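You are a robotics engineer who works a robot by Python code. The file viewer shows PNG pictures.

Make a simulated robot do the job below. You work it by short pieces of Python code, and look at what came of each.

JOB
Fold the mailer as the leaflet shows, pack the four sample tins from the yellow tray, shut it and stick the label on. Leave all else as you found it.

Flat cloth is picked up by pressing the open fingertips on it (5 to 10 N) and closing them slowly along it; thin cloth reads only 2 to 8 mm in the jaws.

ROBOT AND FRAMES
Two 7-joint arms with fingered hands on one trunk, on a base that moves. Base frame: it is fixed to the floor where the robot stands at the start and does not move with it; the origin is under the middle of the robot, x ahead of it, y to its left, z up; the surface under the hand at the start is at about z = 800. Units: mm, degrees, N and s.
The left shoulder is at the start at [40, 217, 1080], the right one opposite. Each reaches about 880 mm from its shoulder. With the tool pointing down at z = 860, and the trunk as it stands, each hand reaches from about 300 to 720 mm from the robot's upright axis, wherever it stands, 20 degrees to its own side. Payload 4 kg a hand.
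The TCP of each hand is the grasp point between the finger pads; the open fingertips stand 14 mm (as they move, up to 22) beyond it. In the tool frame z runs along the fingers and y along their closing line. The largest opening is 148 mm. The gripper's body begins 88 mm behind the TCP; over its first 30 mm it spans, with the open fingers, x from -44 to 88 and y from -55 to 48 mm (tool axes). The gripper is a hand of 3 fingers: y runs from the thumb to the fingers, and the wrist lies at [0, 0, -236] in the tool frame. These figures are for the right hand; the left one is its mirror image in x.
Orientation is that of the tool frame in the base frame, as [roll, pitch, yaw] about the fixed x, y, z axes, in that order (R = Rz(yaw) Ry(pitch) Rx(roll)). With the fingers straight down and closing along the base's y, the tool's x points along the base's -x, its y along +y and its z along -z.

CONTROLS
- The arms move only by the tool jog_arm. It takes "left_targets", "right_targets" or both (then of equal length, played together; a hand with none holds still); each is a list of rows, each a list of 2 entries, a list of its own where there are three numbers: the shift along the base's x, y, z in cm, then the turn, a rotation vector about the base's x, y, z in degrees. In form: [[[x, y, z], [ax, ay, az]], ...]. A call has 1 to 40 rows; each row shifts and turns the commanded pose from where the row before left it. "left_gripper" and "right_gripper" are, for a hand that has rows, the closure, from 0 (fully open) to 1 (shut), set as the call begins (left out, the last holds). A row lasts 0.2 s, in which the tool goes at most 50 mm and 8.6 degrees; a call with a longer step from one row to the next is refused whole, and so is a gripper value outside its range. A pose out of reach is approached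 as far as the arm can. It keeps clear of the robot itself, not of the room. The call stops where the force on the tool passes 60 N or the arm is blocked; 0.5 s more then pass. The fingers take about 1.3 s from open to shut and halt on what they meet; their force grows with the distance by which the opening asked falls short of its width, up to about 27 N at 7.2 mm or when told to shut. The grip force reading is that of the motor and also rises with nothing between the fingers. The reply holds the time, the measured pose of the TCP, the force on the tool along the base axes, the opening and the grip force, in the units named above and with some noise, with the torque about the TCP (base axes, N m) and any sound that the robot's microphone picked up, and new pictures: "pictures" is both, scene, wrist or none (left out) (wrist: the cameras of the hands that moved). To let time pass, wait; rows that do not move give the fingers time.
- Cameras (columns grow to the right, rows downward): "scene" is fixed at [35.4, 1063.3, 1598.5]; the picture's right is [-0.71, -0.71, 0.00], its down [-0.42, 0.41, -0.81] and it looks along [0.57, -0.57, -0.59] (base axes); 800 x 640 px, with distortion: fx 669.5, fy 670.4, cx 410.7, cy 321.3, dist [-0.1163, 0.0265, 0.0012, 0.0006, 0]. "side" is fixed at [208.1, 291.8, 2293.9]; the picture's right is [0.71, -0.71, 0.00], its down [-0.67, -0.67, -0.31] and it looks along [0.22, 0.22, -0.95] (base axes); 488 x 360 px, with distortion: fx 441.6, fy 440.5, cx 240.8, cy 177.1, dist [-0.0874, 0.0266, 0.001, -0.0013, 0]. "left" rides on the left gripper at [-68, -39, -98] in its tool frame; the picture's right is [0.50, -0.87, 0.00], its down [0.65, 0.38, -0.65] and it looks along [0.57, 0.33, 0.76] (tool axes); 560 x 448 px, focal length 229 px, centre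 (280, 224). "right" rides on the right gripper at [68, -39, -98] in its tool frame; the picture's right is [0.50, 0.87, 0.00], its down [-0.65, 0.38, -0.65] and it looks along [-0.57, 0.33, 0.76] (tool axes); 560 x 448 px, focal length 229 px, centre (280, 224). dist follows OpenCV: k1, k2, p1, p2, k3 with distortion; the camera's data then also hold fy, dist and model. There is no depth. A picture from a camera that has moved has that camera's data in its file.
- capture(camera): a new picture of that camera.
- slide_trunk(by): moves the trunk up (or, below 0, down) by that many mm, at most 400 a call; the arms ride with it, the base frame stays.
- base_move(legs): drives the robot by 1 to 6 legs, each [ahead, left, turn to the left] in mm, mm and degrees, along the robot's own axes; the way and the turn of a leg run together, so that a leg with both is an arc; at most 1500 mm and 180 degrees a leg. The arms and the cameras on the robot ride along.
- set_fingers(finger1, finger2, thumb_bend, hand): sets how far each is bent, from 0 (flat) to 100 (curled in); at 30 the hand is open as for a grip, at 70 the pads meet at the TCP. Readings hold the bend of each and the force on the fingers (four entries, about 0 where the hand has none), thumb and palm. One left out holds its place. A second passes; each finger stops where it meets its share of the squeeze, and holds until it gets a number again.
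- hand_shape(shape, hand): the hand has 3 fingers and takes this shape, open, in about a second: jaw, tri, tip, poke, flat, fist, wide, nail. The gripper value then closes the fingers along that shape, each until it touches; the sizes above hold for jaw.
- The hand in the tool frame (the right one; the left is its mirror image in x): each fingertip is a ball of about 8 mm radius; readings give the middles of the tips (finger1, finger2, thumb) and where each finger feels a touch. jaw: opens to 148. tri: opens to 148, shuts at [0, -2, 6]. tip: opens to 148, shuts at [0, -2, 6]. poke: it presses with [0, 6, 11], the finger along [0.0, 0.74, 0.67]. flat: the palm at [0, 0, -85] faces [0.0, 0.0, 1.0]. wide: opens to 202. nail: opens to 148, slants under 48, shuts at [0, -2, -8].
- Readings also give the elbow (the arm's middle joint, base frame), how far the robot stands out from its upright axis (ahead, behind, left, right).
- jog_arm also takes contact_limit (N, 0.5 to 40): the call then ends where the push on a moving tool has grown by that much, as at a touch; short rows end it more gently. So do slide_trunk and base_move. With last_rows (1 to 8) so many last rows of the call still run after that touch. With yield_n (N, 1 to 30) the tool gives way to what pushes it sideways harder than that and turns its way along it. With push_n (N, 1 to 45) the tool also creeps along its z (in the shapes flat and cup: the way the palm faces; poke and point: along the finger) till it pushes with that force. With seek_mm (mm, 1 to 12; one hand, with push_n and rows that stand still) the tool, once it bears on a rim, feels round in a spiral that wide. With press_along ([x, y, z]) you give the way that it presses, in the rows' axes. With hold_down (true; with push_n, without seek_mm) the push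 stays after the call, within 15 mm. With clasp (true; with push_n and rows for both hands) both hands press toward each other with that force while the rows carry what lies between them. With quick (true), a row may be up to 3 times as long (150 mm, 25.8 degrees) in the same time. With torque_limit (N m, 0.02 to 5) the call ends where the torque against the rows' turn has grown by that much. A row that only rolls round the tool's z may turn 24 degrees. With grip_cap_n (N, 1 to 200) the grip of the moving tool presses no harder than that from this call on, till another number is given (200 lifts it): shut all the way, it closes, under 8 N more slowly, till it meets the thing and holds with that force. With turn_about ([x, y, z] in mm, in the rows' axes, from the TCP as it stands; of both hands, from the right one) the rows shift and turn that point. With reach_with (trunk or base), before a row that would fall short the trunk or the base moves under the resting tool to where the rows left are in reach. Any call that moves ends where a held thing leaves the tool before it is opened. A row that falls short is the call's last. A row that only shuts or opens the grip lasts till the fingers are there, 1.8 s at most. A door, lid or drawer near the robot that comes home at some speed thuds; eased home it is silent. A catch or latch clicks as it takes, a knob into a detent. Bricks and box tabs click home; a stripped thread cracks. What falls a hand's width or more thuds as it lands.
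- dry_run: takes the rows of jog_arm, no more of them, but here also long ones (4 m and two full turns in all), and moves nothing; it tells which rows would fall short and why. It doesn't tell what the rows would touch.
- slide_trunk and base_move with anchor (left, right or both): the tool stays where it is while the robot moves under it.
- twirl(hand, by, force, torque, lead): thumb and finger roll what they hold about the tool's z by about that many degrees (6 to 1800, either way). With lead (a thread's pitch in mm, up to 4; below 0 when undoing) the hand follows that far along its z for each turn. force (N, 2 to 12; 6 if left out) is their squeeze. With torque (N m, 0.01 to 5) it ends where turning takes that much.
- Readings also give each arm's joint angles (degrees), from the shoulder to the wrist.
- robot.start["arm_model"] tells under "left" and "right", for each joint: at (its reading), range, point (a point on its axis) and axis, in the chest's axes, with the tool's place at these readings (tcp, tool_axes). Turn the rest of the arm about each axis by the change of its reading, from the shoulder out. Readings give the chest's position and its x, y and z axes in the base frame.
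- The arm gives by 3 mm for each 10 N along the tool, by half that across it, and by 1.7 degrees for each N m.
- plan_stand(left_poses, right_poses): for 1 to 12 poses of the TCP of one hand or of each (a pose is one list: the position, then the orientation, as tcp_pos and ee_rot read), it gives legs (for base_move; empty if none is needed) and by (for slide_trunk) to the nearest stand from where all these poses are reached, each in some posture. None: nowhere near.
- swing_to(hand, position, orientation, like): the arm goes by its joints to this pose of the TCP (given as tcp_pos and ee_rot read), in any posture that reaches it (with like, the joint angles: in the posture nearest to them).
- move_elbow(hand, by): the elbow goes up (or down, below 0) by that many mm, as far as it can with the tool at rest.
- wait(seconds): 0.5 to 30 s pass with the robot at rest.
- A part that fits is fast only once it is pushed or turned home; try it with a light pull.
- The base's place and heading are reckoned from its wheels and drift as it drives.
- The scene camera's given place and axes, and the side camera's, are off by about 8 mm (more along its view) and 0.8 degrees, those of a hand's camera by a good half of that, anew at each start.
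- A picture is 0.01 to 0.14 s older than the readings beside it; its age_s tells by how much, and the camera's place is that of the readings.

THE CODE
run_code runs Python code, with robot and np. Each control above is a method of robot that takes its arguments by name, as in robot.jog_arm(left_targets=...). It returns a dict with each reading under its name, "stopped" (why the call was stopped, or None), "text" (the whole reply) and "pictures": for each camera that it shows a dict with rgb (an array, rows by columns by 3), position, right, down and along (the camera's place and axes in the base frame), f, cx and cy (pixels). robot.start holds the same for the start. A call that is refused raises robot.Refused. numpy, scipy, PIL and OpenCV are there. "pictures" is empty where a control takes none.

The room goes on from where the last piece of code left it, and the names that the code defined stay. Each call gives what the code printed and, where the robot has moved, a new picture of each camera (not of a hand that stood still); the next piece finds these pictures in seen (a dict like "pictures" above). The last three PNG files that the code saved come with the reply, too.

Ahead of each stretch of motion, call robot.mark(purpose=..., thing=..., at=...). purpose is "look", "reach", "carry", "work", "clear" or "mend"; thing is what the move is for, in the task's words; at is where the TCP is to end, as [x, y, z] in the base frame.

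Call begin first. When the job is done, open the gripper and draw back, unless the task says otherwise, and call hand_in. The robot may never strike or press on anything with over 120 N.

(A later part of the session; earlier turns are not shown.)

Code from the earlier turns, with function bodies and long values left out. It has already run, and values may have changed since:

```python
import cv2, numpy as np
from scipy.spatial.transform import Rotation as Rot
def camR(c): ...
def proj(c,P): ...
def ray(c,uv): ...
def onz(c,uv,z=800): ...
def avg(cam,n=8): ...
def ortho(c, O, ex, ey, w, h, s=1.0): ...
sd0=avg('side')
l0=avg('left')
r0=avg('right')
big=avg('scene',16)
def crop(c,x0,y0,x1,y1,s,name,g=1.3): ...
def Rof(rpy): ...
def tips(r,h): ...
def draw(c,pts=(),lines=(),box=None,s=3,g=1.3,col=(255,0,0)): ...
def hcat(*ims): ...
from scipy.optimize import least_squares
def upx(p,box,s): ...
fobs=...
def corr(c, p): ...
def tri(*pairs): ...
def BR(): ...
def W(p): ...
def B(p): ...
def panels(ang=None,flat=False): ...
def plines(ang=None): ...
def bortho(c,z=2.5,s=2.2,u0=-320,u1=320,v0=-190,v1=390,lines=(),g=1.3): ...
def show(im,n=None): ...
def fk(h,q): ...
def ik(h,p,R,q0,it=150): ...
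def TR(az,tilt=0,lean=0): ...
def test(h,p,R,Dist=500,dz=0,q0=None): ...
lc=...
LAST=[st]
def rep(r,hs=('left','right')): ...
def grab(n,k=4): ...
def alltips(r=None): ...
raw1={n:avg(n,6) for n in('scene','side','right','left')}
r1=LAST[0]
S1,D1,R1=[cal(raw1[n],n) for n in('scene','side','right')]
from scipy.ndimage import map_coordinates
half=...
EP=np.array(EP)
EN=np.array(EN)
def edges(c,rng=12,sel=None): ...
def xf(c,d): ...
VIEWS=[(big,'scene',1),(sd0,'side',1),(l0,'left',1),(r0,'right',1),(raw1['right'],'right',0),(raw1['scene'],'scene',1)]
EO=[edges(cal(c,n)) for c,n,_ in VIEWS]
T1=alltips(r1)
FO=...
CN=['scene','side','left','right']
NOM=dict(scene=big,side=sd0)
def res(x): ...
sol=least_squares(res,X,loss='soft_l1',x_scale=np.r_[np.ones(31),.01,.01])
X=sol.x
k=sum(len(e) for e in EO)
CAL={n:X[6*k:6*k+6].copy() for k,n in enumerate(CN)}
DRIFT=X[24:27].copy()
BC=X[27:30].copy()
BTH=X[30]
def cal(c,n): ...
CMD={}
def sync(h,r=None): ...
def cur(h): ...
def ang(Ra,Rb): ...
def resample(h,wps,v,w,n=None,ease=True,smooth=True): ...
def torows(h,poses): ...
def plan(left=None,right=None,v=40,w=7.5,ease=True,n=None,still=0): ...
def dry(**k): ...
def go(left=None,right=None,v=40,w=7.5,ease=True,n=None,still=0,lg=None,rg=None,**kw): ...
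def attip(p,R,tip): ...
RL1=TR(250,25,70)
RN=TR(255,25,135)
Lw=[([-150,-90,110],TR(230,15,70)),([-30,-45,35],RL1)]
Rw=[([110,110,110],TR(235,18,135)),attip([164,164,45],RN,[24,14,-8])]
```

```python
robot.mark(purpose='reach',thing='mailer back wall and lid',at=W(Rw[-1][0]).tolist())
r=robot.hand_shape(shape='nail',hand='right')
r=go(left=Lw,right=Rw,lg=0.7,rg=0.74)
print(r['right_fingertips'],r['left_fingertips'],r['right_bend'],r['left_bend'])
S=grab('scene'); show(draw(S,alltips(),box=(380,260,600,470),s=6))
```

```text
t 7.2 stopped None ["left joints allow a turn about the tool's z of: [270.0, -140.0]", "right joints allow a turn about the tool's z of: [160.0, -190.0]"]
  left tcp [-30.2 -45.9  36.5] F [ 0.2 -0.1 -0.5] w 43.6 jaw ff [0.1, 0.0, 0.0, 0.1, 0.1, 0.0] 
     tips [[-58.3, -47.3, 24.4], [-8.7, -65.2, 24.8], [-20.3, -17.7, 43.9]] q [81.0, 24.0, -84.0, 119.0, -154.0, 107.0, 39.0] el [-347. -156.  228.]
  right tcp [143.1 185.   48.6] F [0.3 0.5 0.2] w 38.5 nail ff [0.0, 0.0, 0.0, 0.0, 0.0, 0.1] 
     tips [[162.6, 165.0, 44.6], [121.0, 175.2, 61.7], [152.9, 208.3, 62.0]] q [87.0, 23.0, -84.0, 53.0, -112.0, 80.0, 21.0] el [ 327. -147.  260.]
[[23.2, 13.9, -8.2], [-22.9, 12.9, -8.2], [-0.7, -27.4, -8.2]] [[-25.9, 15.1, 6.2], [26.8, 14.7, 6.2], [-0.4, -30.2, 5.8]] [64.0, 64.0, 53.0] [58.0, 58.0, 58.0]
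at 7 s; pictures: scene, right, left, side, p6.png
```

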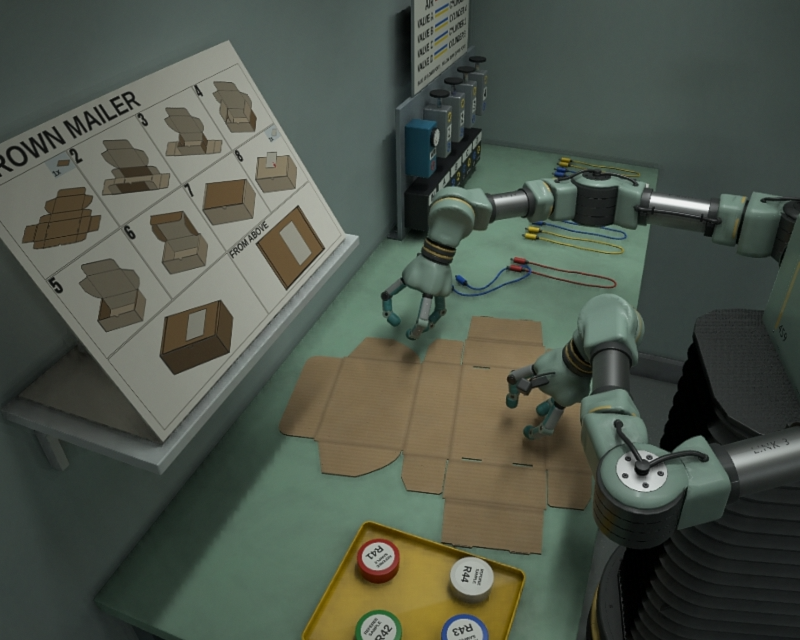

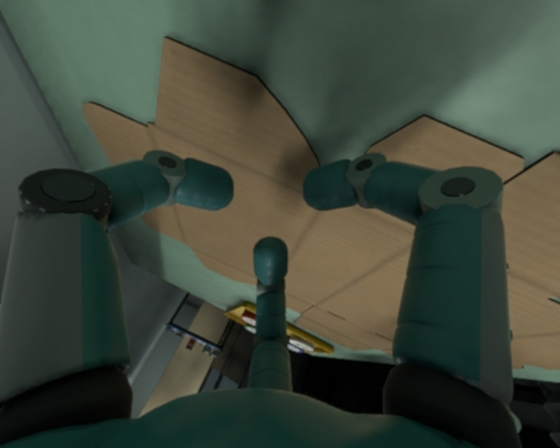

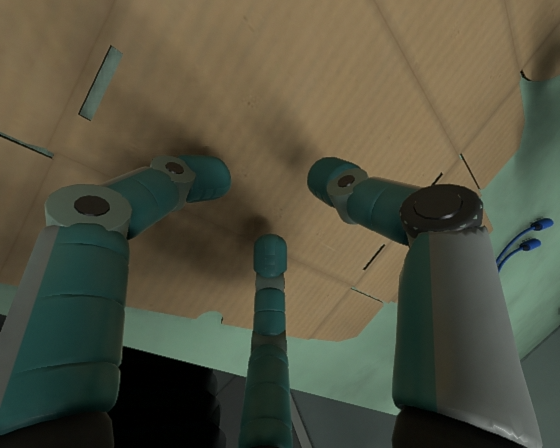

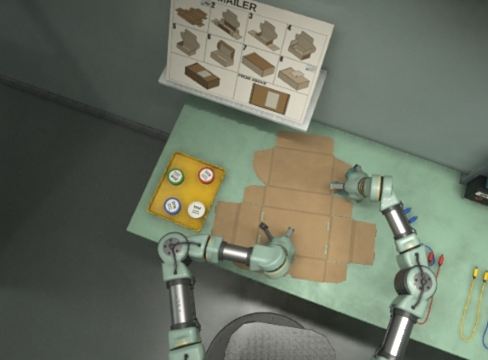

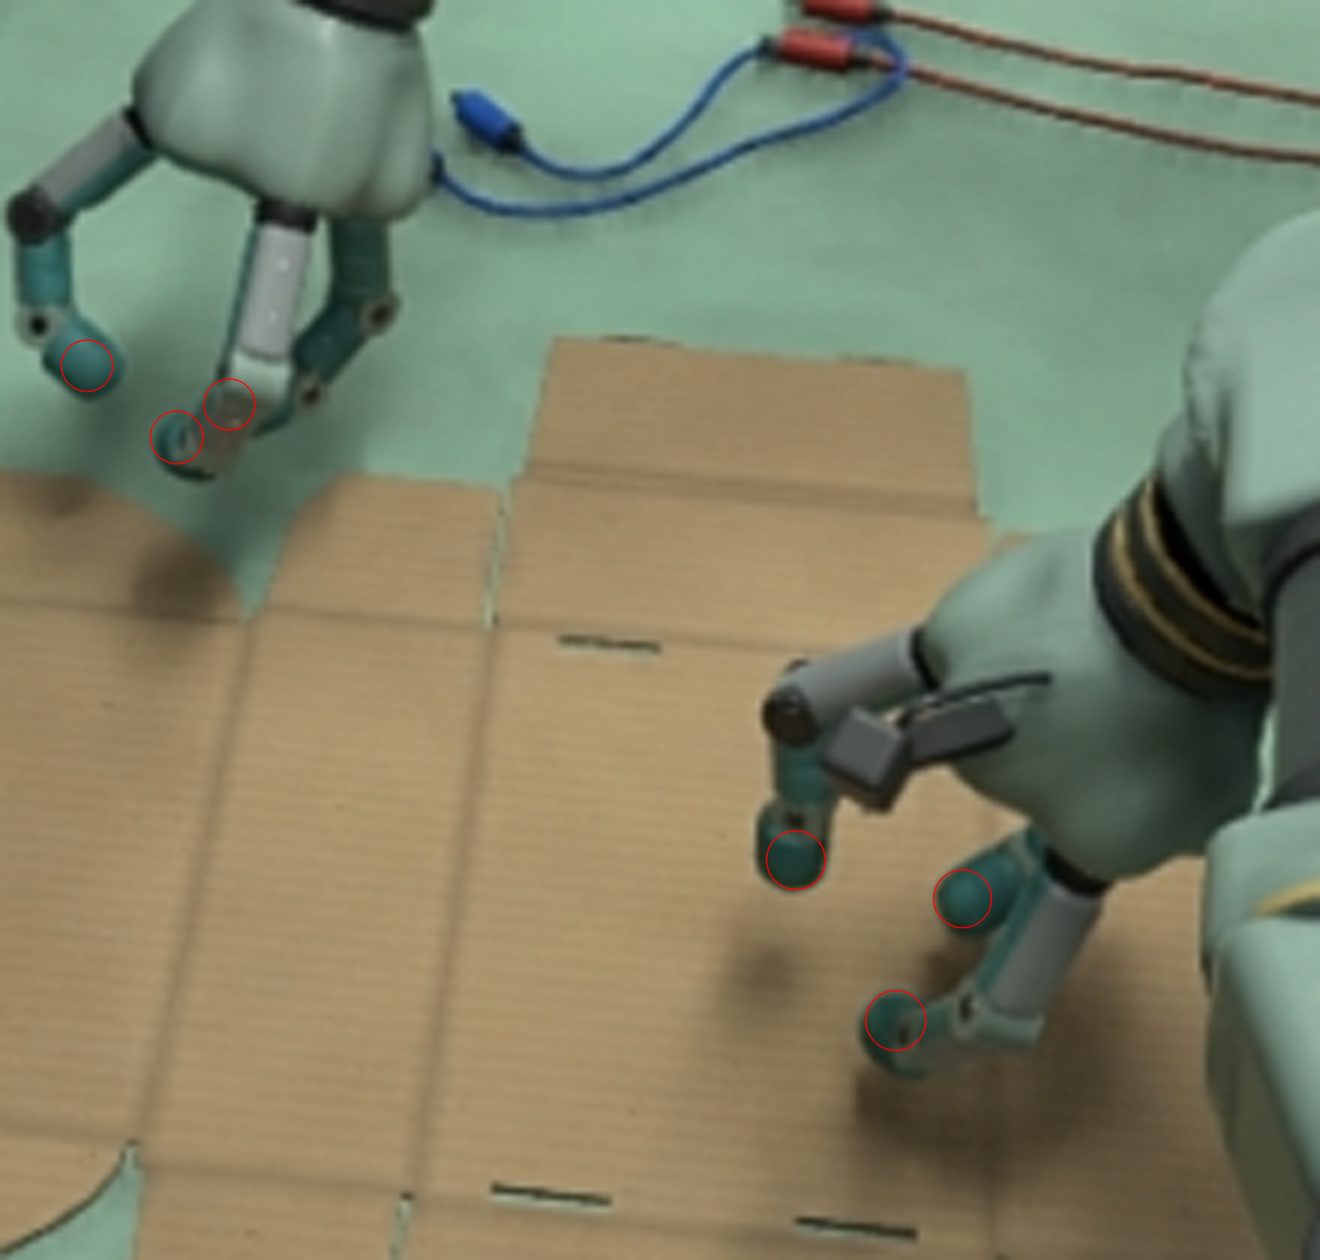

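```python
rawR=avg('right',6); rawL=avg('left',6); r2=LAST[0]
rc=dict(position=np.array([68,-39,-98.]),right=np.array([.5,.866,0]),down=np.array([-.654,.378,-.654]),along=np.array([-.567,.327,.756]),f=229.2,cx=280,cy=224)
def joints(c,items):
    for uv,az in items:
        d=ray(c,np.array([uv],float))[0]; r=np.array([np.cos(np.radians(az)),np.sin(np.radians(az)),0]); n=np.cross(r,[0,0,1]); n*=np.sign(n@c['position'])
        t=(9-n@c['position'])/(n@d); p=c['position']+t*d; print(round(p@r,1),round(p[2],1))
joints(corr(rc,CAL['right']),[((458,187),30),((365,164),30),((68,185),-90),((166,161),-90)])
print(); joints(corr(rc,CAL['right']),[((476,185),30),((452,122),30),((44,187),-90),((72,122),-90)])
print(); joints(corr(lc,CAL['left']),[((436,203),-90),((346,181),-90),((91,205),150),((175,168),150)])
tp=np.array(r2['right_fingertips'])
a=draw({**corr(rc,CAL['right']),'rgb':rawR['rgb']},tp,box=(120,110,420,330),s=4,g=2)
b=draw({**rc,'rgb':rawR['rgb']},tp,box=(120,110,420,330),s=4,g=2)
show(np.concatenate([a,b]))
show(bortho(cal(rawR,'right'),z=1.5,lines=plines(),u0=60,u1=260,v0=80,v1=300,s=4))
show(bortho(cal(rawL,'left'),z=1.5,lines=plines(),u0=-160,u1=260,v0=-170,v1=200,s=2.5))
```

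```text
64.9 -46.0
49.3 -17.6
62.7 -42.2
47.8 -12.9

68.0 -47.6
78.6 -17.1
65.8 -45.7
77.6 -14.6

59.2 -41.6
40.9 -14.8
56.4 -40.9
45.1 -9.1
at 7 s; pictures: p7.png, p8.png, p9.png
```

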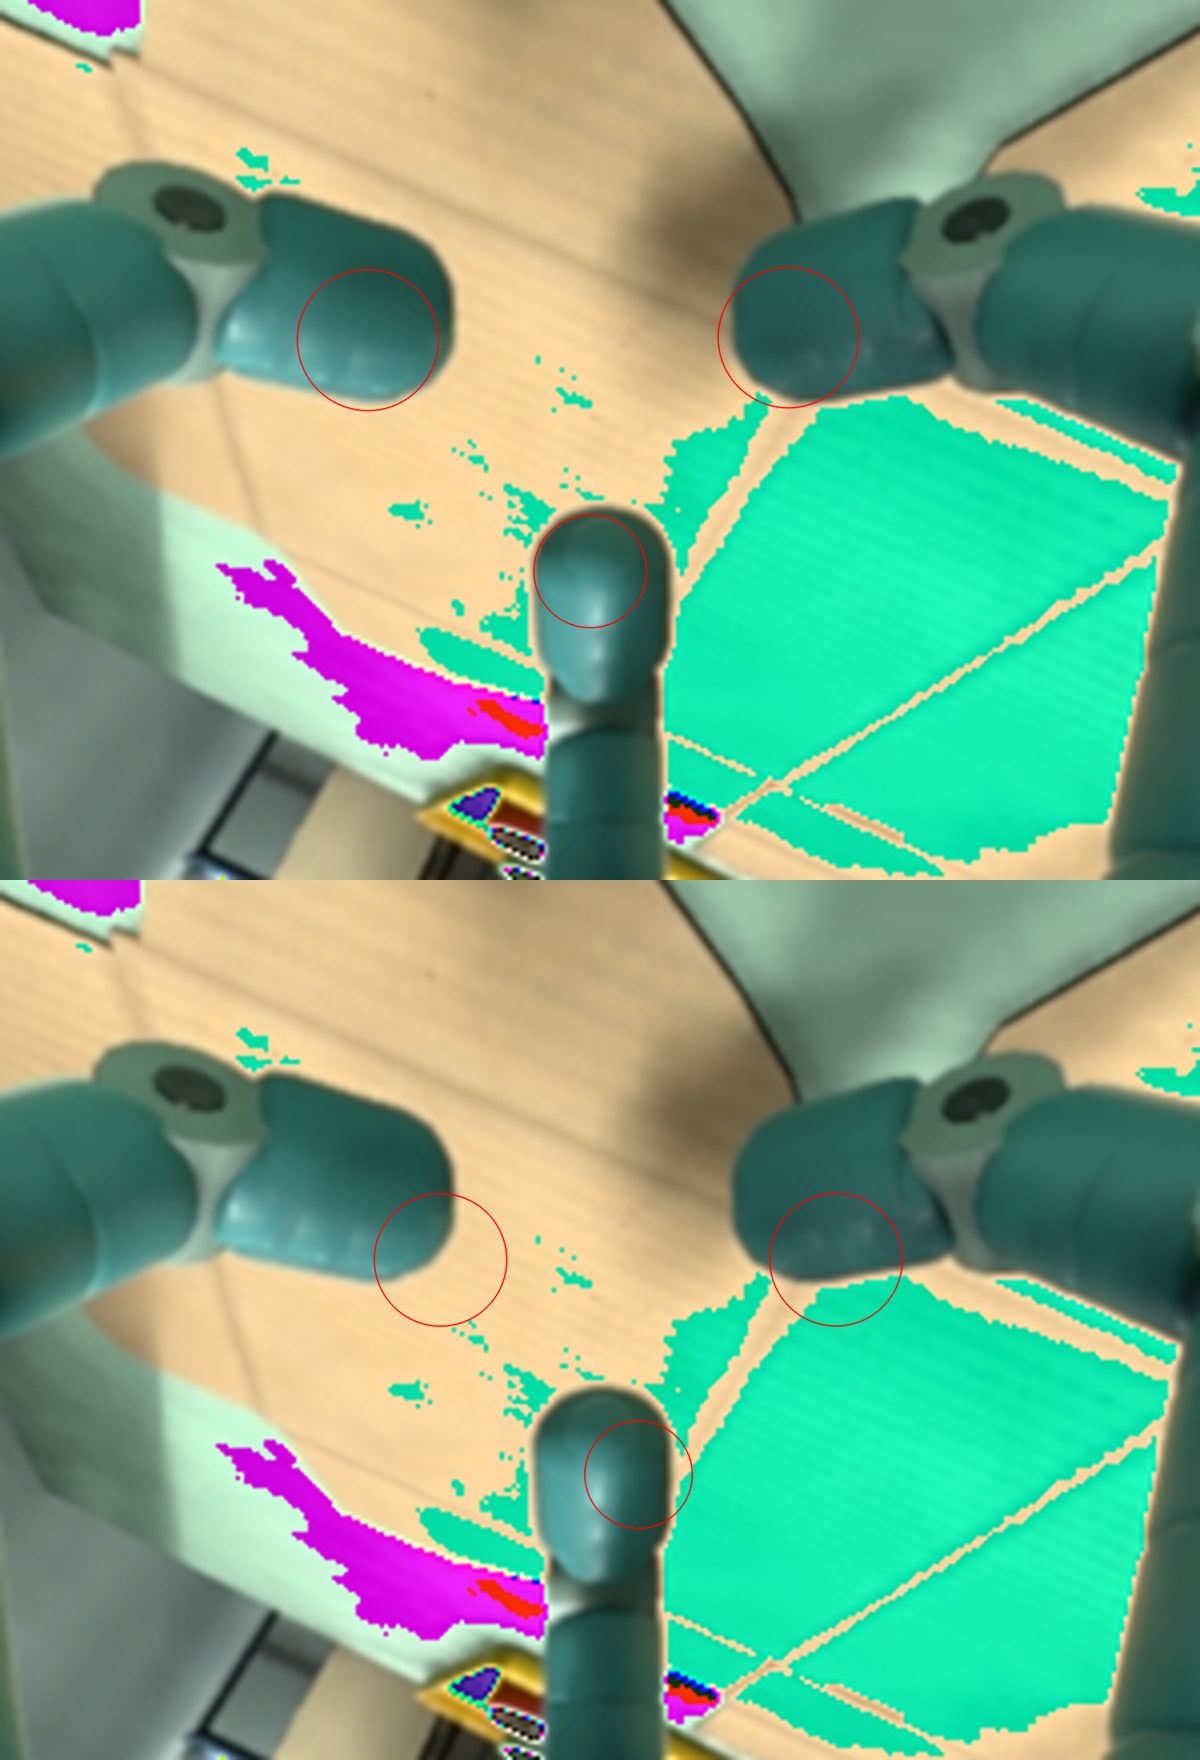

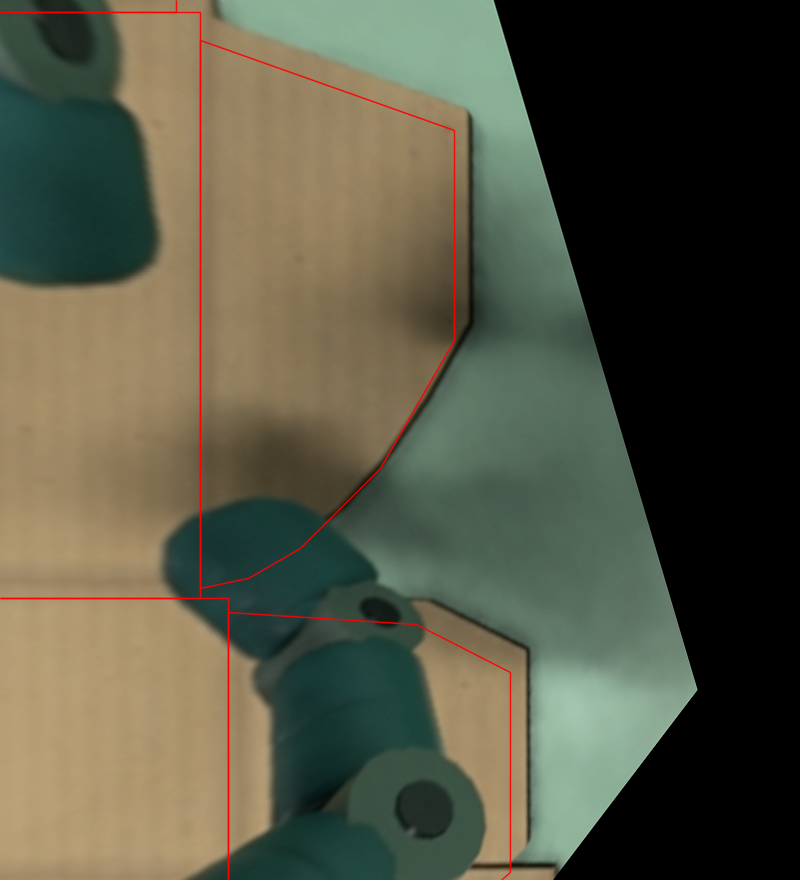

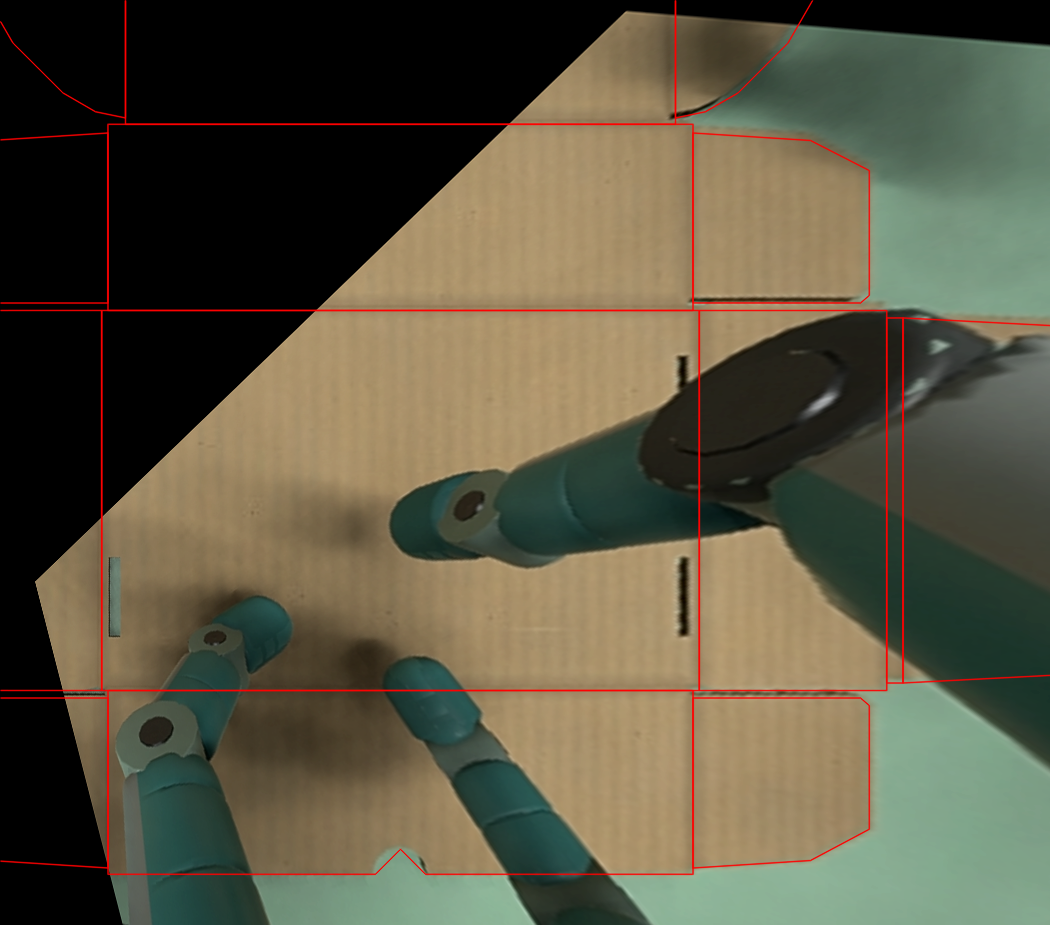

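```python
_draw=draw
def draw(c,pts=(),lines=(),box=None,s=3,g=1.3,col=(255,0,0)): return _draw(c,pts,lines,box,s,float(g),col)
raw2s=avg('scene',4); T2=alltips(r2)
VIEWS+= [(rawR,'right',0),(rawL,'left',0)]
EO+=[edges(cal(rawR,'right'),9),edges(cal(rawL,'left'),9)]; print([len(e) for e in EO])
FO+=[('scene',T2[5],upx((88,366),(380,260),6),0),('scene',T2[2],upx((793,858),(380,260),6),0),('scene',T2[1],upx((962,902),(380,260),6),0),('scene',T2[0],upx((894,1026),(380,260),6),0)]
tl=np.array(r2['left_fingertips'])
HO=[('right',tp[2],upx((370,312),(120,110),4)),('right',tp[0],upx((815,318),(120,110),4)),('right',tp[1],upx((602,568),(120,110),4)),('right',np.array([-71,41,6.]),np.array([681,722])/2.5),
    ('left',np.array([71,41,6.]),np.array([679,745])/2.5),('left',tl[1],np.array([269.5,251])),('left',tl[0],np.array([210,177.5])),('left',tl[2],np.array([328,177.5]))]
def res2(x):
    r=[res(x)]
    for n,p,u in HO:
        c=corr(rc if n=='right' else lc,x[6*CN.index(n):6*CN.index(n)+6]); r.append((proj(c,p[None])[0]-u)/2.5)
    return np.concatenate(r)
sol=least_squares(res2,X,loss='soft_l1',x_scale=np.r_[np.ones(31),.01,.01]); X=sol.x
print(X[:24].reshape(4,6),X[24:31],X[31:33]*100,np.sqrt(np.mean(sol.fun**2)))
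k=0
for e in EO: print(round(float(np.sqrt(np.mean(sol.fun[k:k+len(e)]**2))),2),end=' '); k+=len(e)
print(sol.fun[k:k+2*len(FO)].reshape(-1,2).T); print(sol.fun[-16:].reshape(-1,2).T)
CAL={n:X[6*k:6*k+6].copy() for k,n in enumerate(CN)}; DRIFT=X[24:27].copy(); BC=X[27:30].copy(); BTH=X[30]
joints(corr(rc,CAL['right']),[((458,187),30),((365,164),30),((68,185),-90),((166,161),-90)])
print(); joints(corr(rc,CAL['right']),[((476,185),30),((452,122),30),((44,187),-90),((72,122),-90)])
# thumb joints from the scene camera
Rh=Rof(r2['right_ee_rot']); S=cal(raw2s,'scene'); o=(S['position']-r2['right_tcp_pos'])@Rh
for uv in((30,213),(38,325),(88,366)):
    d=ray(S,upx(uv,(380,260),6)[None])[0]@Rh; x0=9*np.sign(o[0]) if uv[0]<80 else 0; print(o+d*(x0-o[0])/d[0])
show(hcat(bortho(cal(rawR,'right'),z=1.5,lines=plines(),u0=60,u1=260,v0=80,v1=300,s=3),bortho(cal(rawL,'left'),z=1.5,lines=plines(),u0=-130,u1=260,v0=-170,v1=200,s=2)))
```

```text
[161, 172, 58, 103, 76, 165, 51, 35]
[[ 0.31  0.3  -0.16  3.45 -0.98 -6.78]
 [ 0.56  0.75  0.32 -3.3   1.63 12.72]
 [ 0.11 -0.59  0.15  5.22 -0.73 10.03]
 [ 0.46 -0.61 -0.36  5.58  3.04  8.62]] [ -0.99   0.68   0.28 510.9  379.02 802.02  36.9 ] [100.68 100.65] 0.4521674607217425
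0.29 0.14 0.23 0.21 0.38 0.13 0.49 0.37 [[ 0.9  -0.33 -0.41  0.81 -2.12  0.95 -0.75 -2.4   2.15 -0.23  2.92 -0.97  0.77 -2.05  0.99  1.12  1.89  1.13  1.5 ]
 [ 0.2   0.02 -0.09 -0.29 -0.38 -0.59  1.57 -1.42  0.2  -0.81 -0.29  1.12 -0.39  1.18  0.28  0.39  0.88 -0.66 -1.33]]
[[-0.86 -2.37 -1.31 -0.8  -0.31  0.39  1.22 -2.61]
 [ 2.74  1.91  0.65 -0.44 -1.34 -1.24  2.15  2.09]]
63.9 -45.0
48.5 -17.3
61.5 -41.3
46.8 -12.6

66.9 -46.6
77.2 -16.8
64.5 -44.7
76.0 -14.3
[ -9.   -60.88 -48.25]
[ -9.   -46.15 -16.21]
[  0.   -28.95  -7.76]
at 7 s; pictures: p10.png
```

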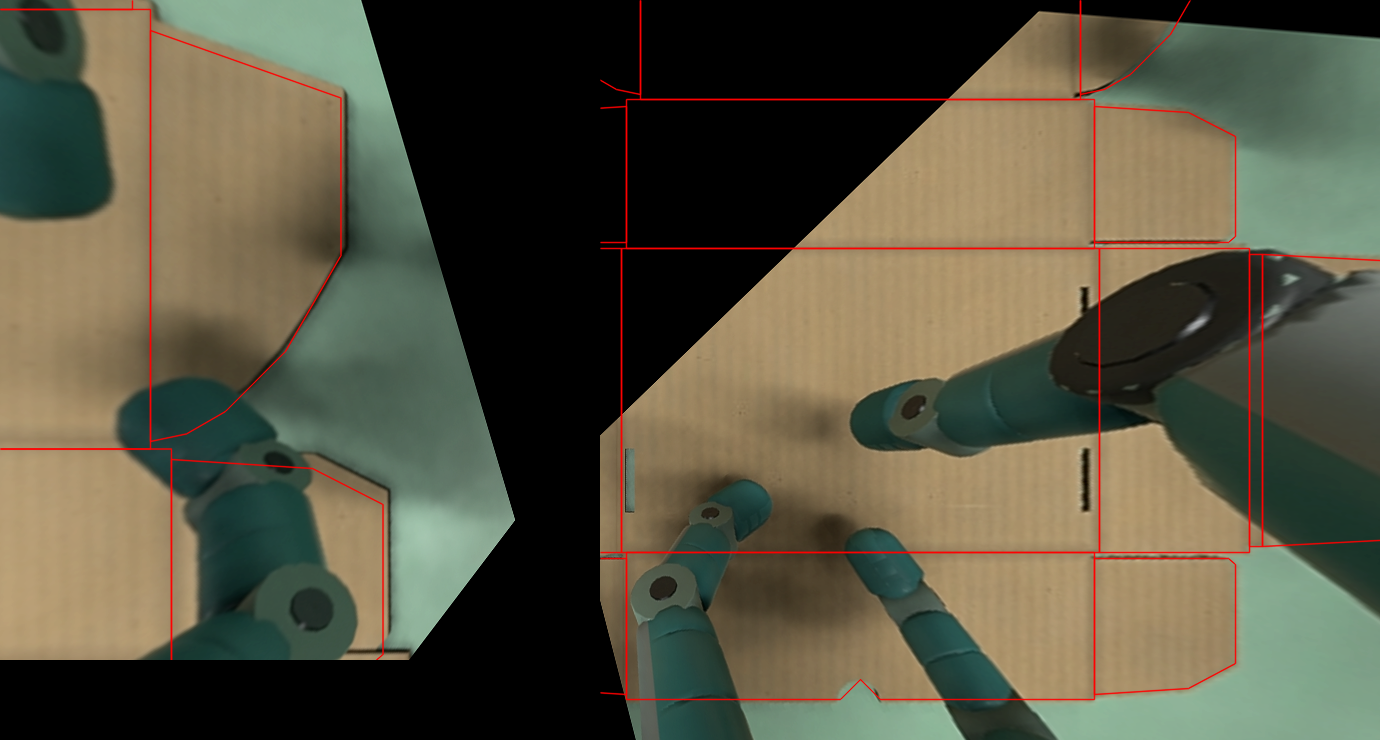

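```python
NT=np.array([23.4,13.5,-8.2])
RN=TR(255,8,125)
Rw=[attip([165,166,16],RN,NT)]; Lw=[([-30,-45,25],RL1)]
print(Rw[0][0], [ (Rw[0][0]+RN@t).round(1) for t in tp])
dry(left=Lw,right=Rw)
dry(right=Rw+[attip([152,179,9],RN,NT)]);
```

```text
[145.39 185.82  11.58] [array([164.7, 165.7,  16. ]), array([120.6, 178.3,  21. ]), array([152.6, 211.4,  22.2])]
3 rows: right hand would fall short: row 3 (row 3: the arm is stretched; short by 7.0 mm and 3.0 degrees; no clear posture reaches the last pose from here; it does with the base 100.0 mm ahead and 0.0 to the left; it does with the tool turned by [6.0, -14.0, -2.0] degrees about the base axes; with reach_with the robot looks for a place from which the rows are in reach)
left fingertips at the last pose, as now bent (base frame): [[438.0, 397.0, 817.0], [453.0, 347.0, 817.0], [485.0, 384.0, 836.0]]
right fingertips at the last pose, as now bent (base frame): [[742.0, 348.0, 819.0], [726.0, 390.0, 824.0], [771.0, 384.0, 825.0]]
4 rows: right hand would fall short: row 3, 4 (row 3: the arm is stretched; short by 7.0 mm and 3.0 degrees; no clear posture reaches the last pose from here; it does with the base 100.0 mm ahead and 0.0 to the left; it does with the tool turned by [11.0, -28.0, -3.0] degrees about the base axes; with reach_with the robot looks for a place from which the rows are in reach)
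right fingertips at the last pose, as now bent (base frame): [[745.0, 366.0, 812.0], [728.0, 409.0, 817.0], [774.0, 402.0, 818.0]]
at 7 s; pictures: scene, side
```

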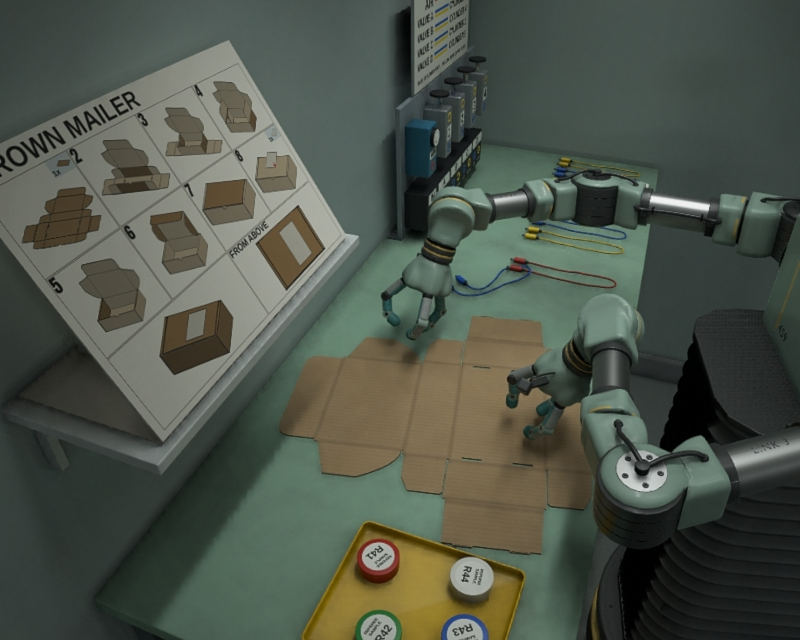

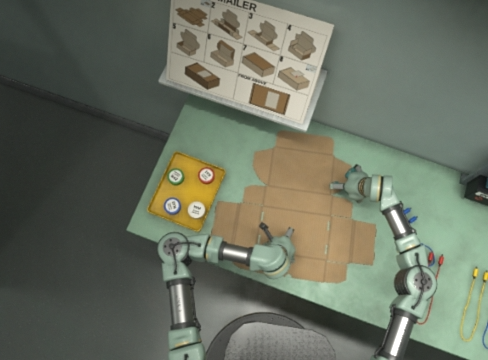

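```python
robot.mark(purpose='reach',thing='mailer back wall and lid',at=W(Rw[-1][0]).tolist())
r=rep(robot.base_move(legs=[[55,0,0]],anchor='both')); print(r['robot x, y, heading'],B(r['chest position']))
sync('left');sync('right')
dry(left=Lw,right=Rw+[attip([152,179,9],RN,NT)]);
rawR=avg('right',4); rawL=avg('left',4)
show(hcat(bortho(cal(rawR,'right'),z=1.5,lines=plines(),u0=60,u1=260,v0=80,v1=300,s=3),bortho(cal(rawL,'left'),z=1.5,lines=plines(),u0=-130,u1=260,v0=-170,v1=200,s=2)))
```

```text
t 9.1 stopped None []
  left tcp [-31.4 -49.   36.7] F [-0.4 -0.3 -0.3] w 43.6 jaw ff [0.0, 0.0, 0.0, 0.0, 0.1, 0.0] 
     tips [[-59.5, -50.4, 24.6], [-9.9, -68.3, 24.9], [-21.5, -20.9, 44.2]] q [82.0, 24.0, -86.0, 130.0, -158.0, 113.0, 46.0] el [-342. -102.  230.]
  right tcp [142.3 181.4  50. ] F [-0.8 -0.3  0.9] w 38.5 nail ff [0.1, 0.0, 0.0, 0.0, 0.0, 0.1] 
     tips [[161.7, 161.3, 45.9], [120.1, 171.6, 63.1], [152.1, 204.7, 63.5]] q [86.0, 32.0, -84.0, 76.0, -116.0, 80.0, 36.0] el [ 382. -116.  257.]
[122.2, 93.8, 37.1] [  -2.35 -478.31  275.78]
4 rows: every row is in reach
left fingertips at the last pose, as now bent (base frame): [[439.0, 399.0, 816.0], [454.0, 349.0, 816.0], [486.0, 386.0, 835.0]]
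right fingertips at the last pose, as now bent (base frame): [[745.0, 365.0, 811.0], [729.0, 408.0, 816.0], [775.0, 401.0, 817.0]]
at 9 s; pictures: scene, side, p11.png
```

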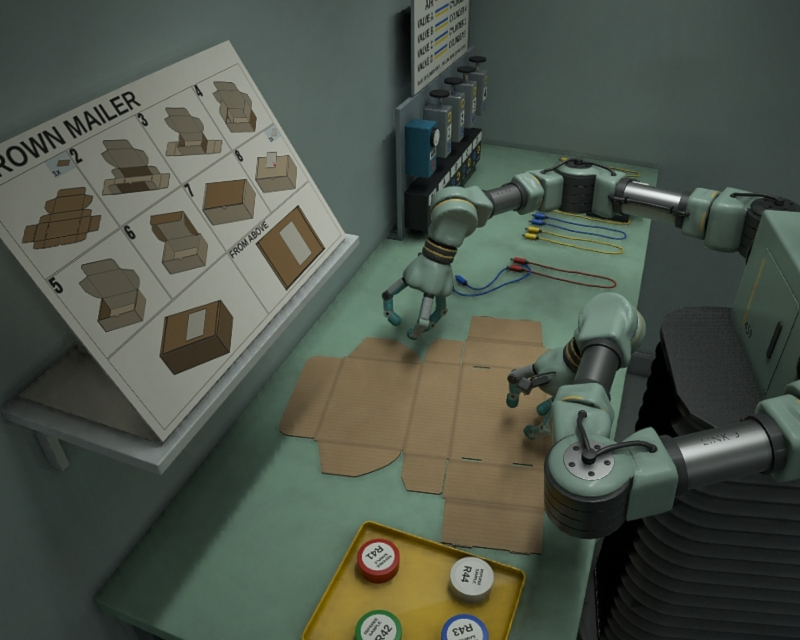

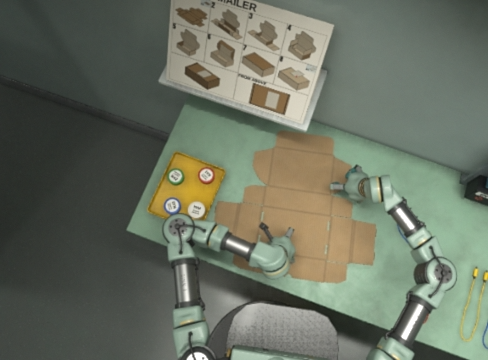

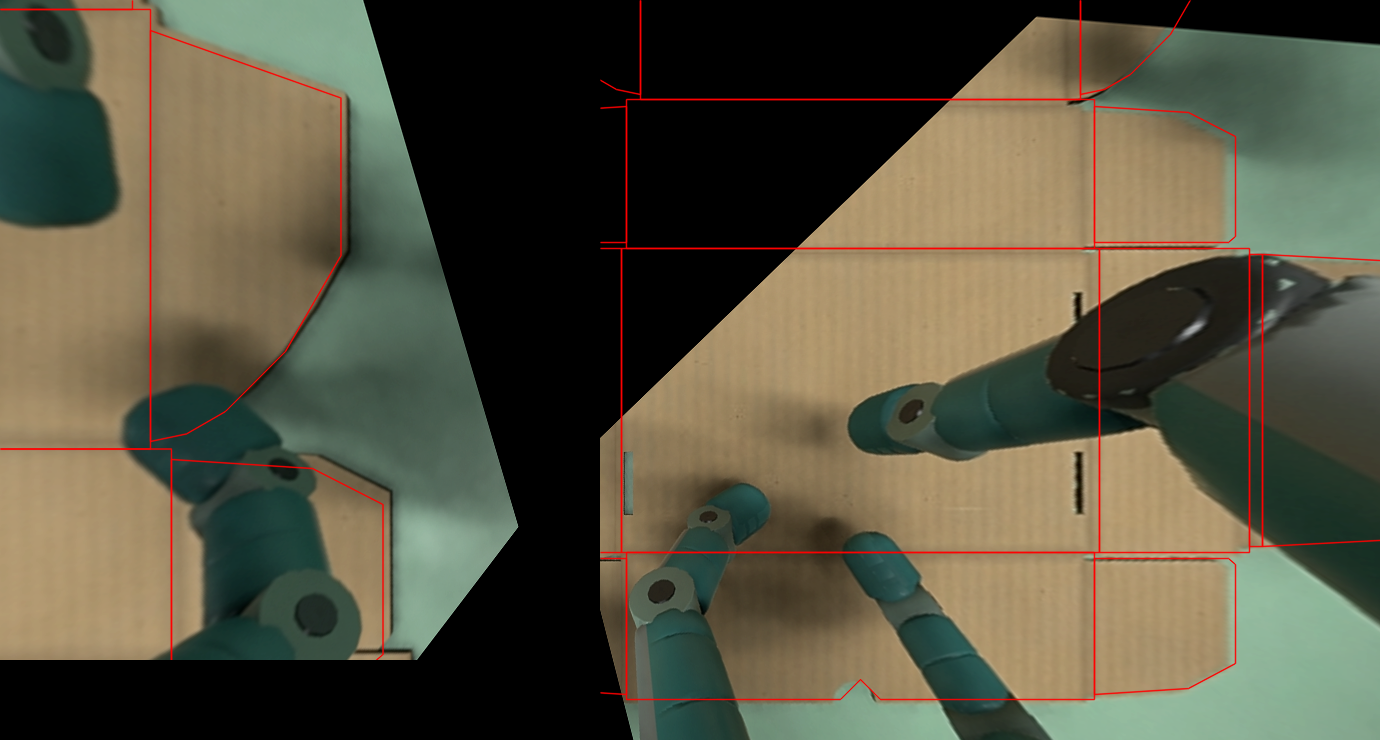

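```python
def here(h): return [cur(h)]
Lw=[([-31,-47,25],RL1)]
r=go(left=Lw,right=Rw,v=20,w=5)
robot.mark(purpose='work',thing='hold the mailer floor down',at=W([-31,-47,20]).tolist())
r=go(left=here('left'),n=4,push_n=8,press_along=[0,0,-1],hold_down=True)
robot.mark(purpose='reach',thing='edge of the mailer lid',at=W(attip([165,166,8],RN,NT)[0]).tolist())
r=go(right=here('right'),n=5,push_n=2.5,press_along=[0,0,-1])
print(r['text'])
```

```text
t 10.7 stopped None ["left joints allow a turn about the tool's z of: [290.0, -130.0]", "right joints allow a turn about the tool's z of: [160.0, -190.0]"]
  left tcp [-32.1 -46.1  25.5] F [-0.1  0.2 -0.1] w 43.6 jaw ff [0.1, 0.1, 0.1, 0.0, 0.0, 0.0] 
     tips [[-60.2, -47.5, 13.4], [-10.6, -65.4, 13.8], [-22.1, -17.9, 32.9]] q [83.0, 24.0, -91.0, 129.0, -156.0, 108.0, 51.0] el [-344. -100.  240.]
  right tcp [144.5 185.6  11. ] F [-0.   0.3 -0.1] w 38.5 nail ff [0.0, 0.0, 0.1, 0.0, 0.0, 0.0] 
     tips [[163.9, 165.5, 15.4], [119.8, 178.1, 20.5], [151.6, 211.3, 21.5]] q [89.0, 20.0, -94.0, 56.0, -116.0, 92.0, 24.0] el [305. -87. 268.]
t 12.2 stopped None ["left joints allow a turn about the tool's z of: [290.0, -130.0]"]
  left tcp [-31.7 -45.6  22.2] F [-1.6 -1.3  8.9] w 44.6 jaw ff [4.6, 4.0, 0.0, 0.1, 0.0, 0.0] 
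     tips [[-59.6, -47.0, 11.9], [-11.2, -64.8, 11.8], [-21.8, -17.5, 29.6]] q [83.0, 24.0, -91.0, 129.0, -157.0, 107.0, 51.0] el [-344. -100.  238.]
t 13.7 stopped None ["right joints allow a turn about the tool's z of: [160.0, -190.0]"]
  right tcp [143.7 185.5   5.6] F [-0.7 -0.5  0. ] w 38.5 nail ff [0.0, 0.0, 0.0, 0.0, 0.0, 0.1] 
     tips [[163.0, 165.4, 10.0], [118.9, 177.9, 15.0], [150.8, 211.1, 16.2]] q [88.0, 19.0, -94.0, 55.0, -116.0, 92.0, 24.0] el [303. -87. 267.]
clock: 13.7
left_tcp_pos: [454.2, 376.3, 825.5]
left_ee_rot: [-155.0, 0.0, -73.4]
left_force: [0.8, 1.3, 8.7]
left_mean force: [-0.93, 0.46, 8.68]
left_still pressing with: 8
left_wrist_torque: [-0.01, 0.11, -0.03]
left_grip_width: 43.7
left_finger_force: 0.0
left_shape: jaw
left_bend: [58.0, 58.0, 58.0]
left_finger forces: [4.4, 3.4, 0.0, 0.0, 0.0, 0.0]
left_fingertips: [[-25.6, 14.8, 5.9], [26.9, 16.1, 5.7], [-0.4, -30.2, 5.8]]
left_touch: [[-23.2, 19.5, 15.0], [22.6, 19.0, 15.2], -]
left_joint angles: [83.1, 24.0, -91.1, 129.3, -156.8, 107.5, 50.6]
left_elbow: [221.1, 596.3, 1040.0]
right_tcp_pos: [745.5, 375.5, 807.6]
right_ee_rot: [-174.9, 6.0, -67.7]
right_force: [-0.8, 0.3, 0.0]
right_mean force: [-0.04, 0.11, -0.11]
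right_wrist_torque: [0.01, -0.03, 0.01]
right_grip_width: 38.5
right_finger_force: 0.0
right_shape: nail
right_bend: [64.0, 64.0, 53.0]
right_finger forces: [0.0, 0.0, 0.0, 0.0, 0.0, 0.1]
right_fingertips: [[23.2, 13.9, -8.2], [-22.9, 12.9, -8.2], [-0.7, -27.4, -8.2]]
right_joint angles: [88.3, 19.2, -94.5, 55.3, -116.1, 91.8, 24.0]
right_elbow: [622.9, 84.8, 1069.2]
right joints allow a turn about the tool's z of: [160.0, -190.0]
trunk travel left (down, up): [-248.0, 257.0]
robot x, y, heading: [122.2, 93.8, 37.1]
stands out: [738.0, 276.0, 398.0, 379.0]
chest position: [127.8, 94.6, 1080.8]
chest axes: [[0.7969, 0.6041, -0.0045], [-0.6041, 0.7969, 0.0001], [0.0036, 0.0027, 1.0]]
at 14 s; pictures: scene, right, left, side
```

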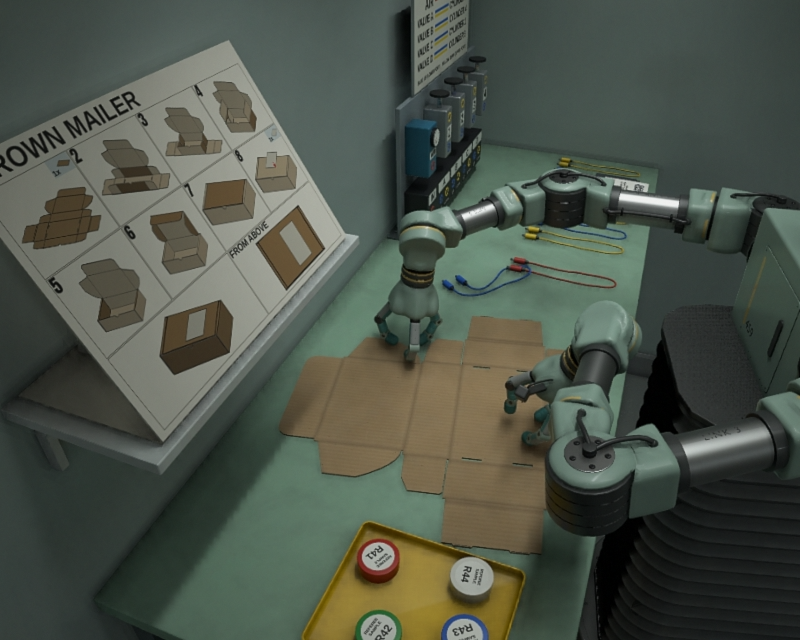

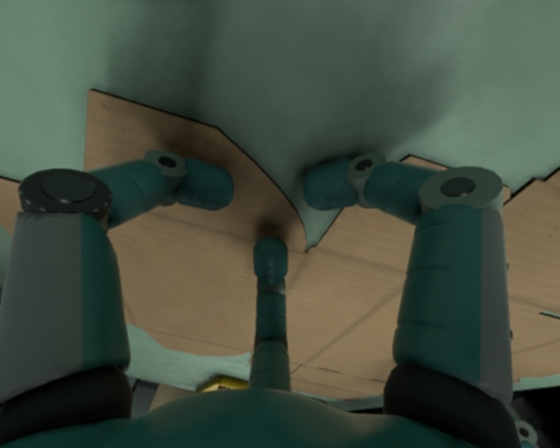

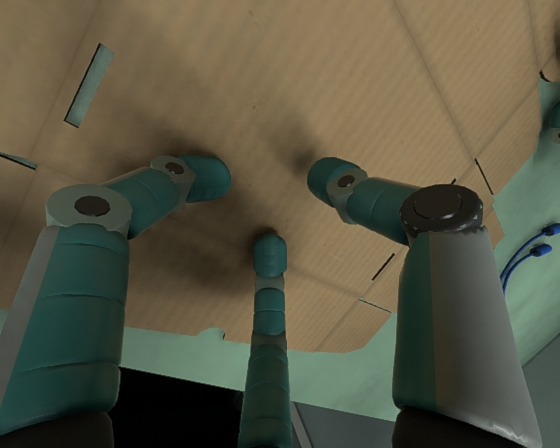

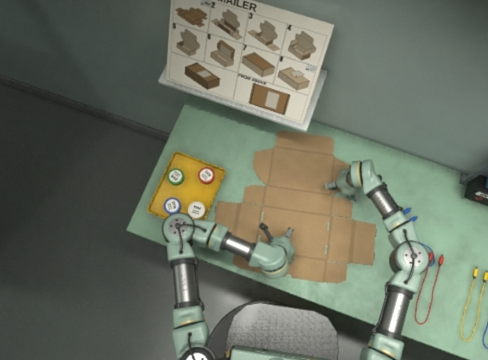

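```python
def touch(r,h):
    t=r.get(h+'_touch'); 
    if t is None: return None
    R=Rof(r[h+'_ee_rot']); out=[]
    for k,x in enumerate(t):
        if isinstance(x,(list,tuple,np.ndarray)): out.append((k,B(np.array(r[h+'_tcp_pos'])+R@np.array(x,float)).round(1).tolist(),(BR().T@R@(np.array(x,float)-r[h+'_fingertips'][min(k,2)])).round(1).tolist()))
    return out
def rep(r,hs=('left','right')):
    LAST[0]=r
    print('t',r['clock'],'stopped',r['stopped'],[l for l in r['text'].split('\n') if not l.startswith(('left_','right_','clock','trunk','robot x','stands','chest','left joints','right joints'))])
    for h in hs:
        F=r.get(h+'_mean force',r[h+'_force'])
        print(' ',h,'tcp',B(r[h+'_tcp_pos']).round(1),'F',(np.array(F)@BR()).round(2),'mean' if h+'_mean force' in r else '','w',r[h+'_grip_width'],r[h+'_shape'],'ff',r[h+'_finger forces'],'\n     tips',B(tips(r,h)).round(1).tolist(),'q',np.round(r[h+'_joint angles']).astype(int).tolist(),'el',B(r[h+'_elbow']).round(),'touch',touch(r,h))
    return r
r=go(right=here('right'),n=4,push_n=3,press_along=[0,0,-1])
```

```text
t 14.9 stopped None []
  right tcp [144.7 185.6   1.1] F [ 0.08 -0.25  0.16] mean w 38.5 nail ff [0.9, 0.1, 0.1, 0.1, 0.0, 0.0] 
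     tips [[164.1, 165.5, 5.5], [120.0, 178.0, 10.5], [151.8, 211.2, 11.7]] q [88, 19, -94, 55, -116, 91, 24] el [302. -90. 266.] touch [(0, [164.5, 165.8, -2.0], [0.4, 0.4, -7.6])]
at 15 s; pictures: scene, right, side
```

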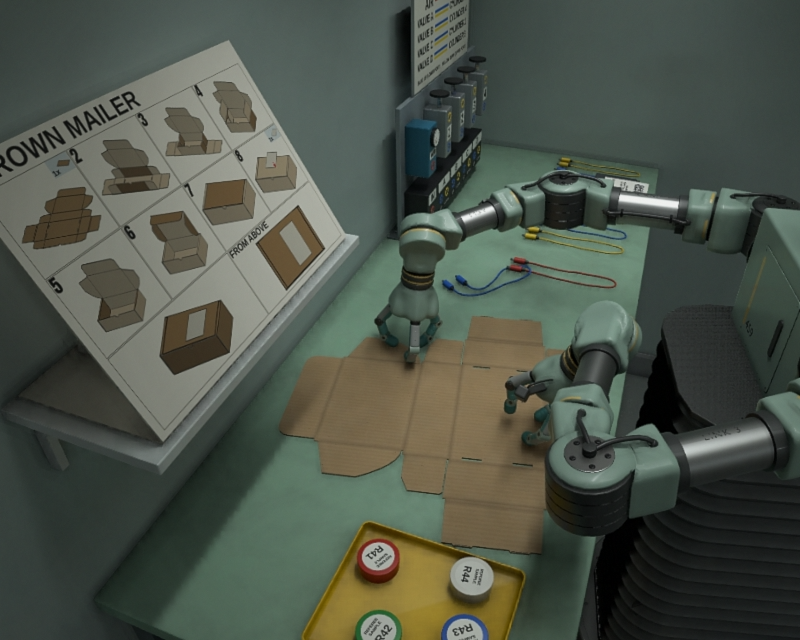

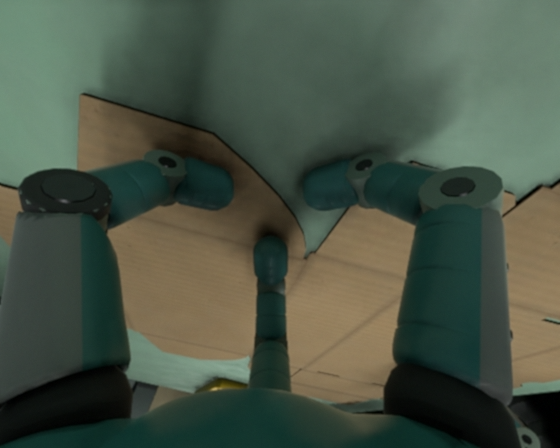

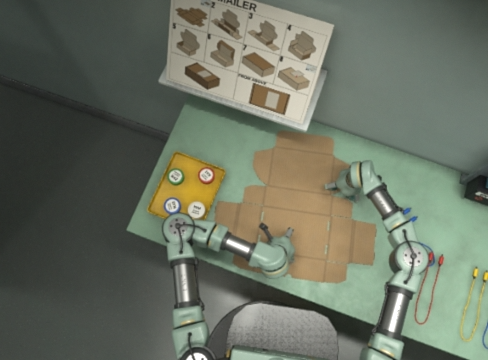

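```python
NT=np.array(r['right_fingertips'][0])
RN=TR(255,2.5,130)
r=go(right=[attip([161,168.5,5.5],RN,NT)],n=3,still=2,push_n=3,press_along=[0,0,-1])
```

```text
t 16.2 stopped None []
  right tcp [141.6 188.1  -0. ] F [ 1.42 -0.42  2.47] mean w 38.5 nail ff [0.0, 2.1, 0.0, 0.0, 0.7, 0.0] 
     tips [[161.5, 168.1, 6.1], [116.5, 181.6, 9.0], [148.2, 214.4, 8.9]] q [89, 13, -98, 43, -114, 97, 16] el [263. -78. 269.] touch [(1, [122.0, 177.8, 1.2], [5.5, -3.8, -7.8]), (2, [151.0, 208.5, 2.0], [2.8, -6.0, -6.9])]
at 16 s; pictures: scene, right, side
```

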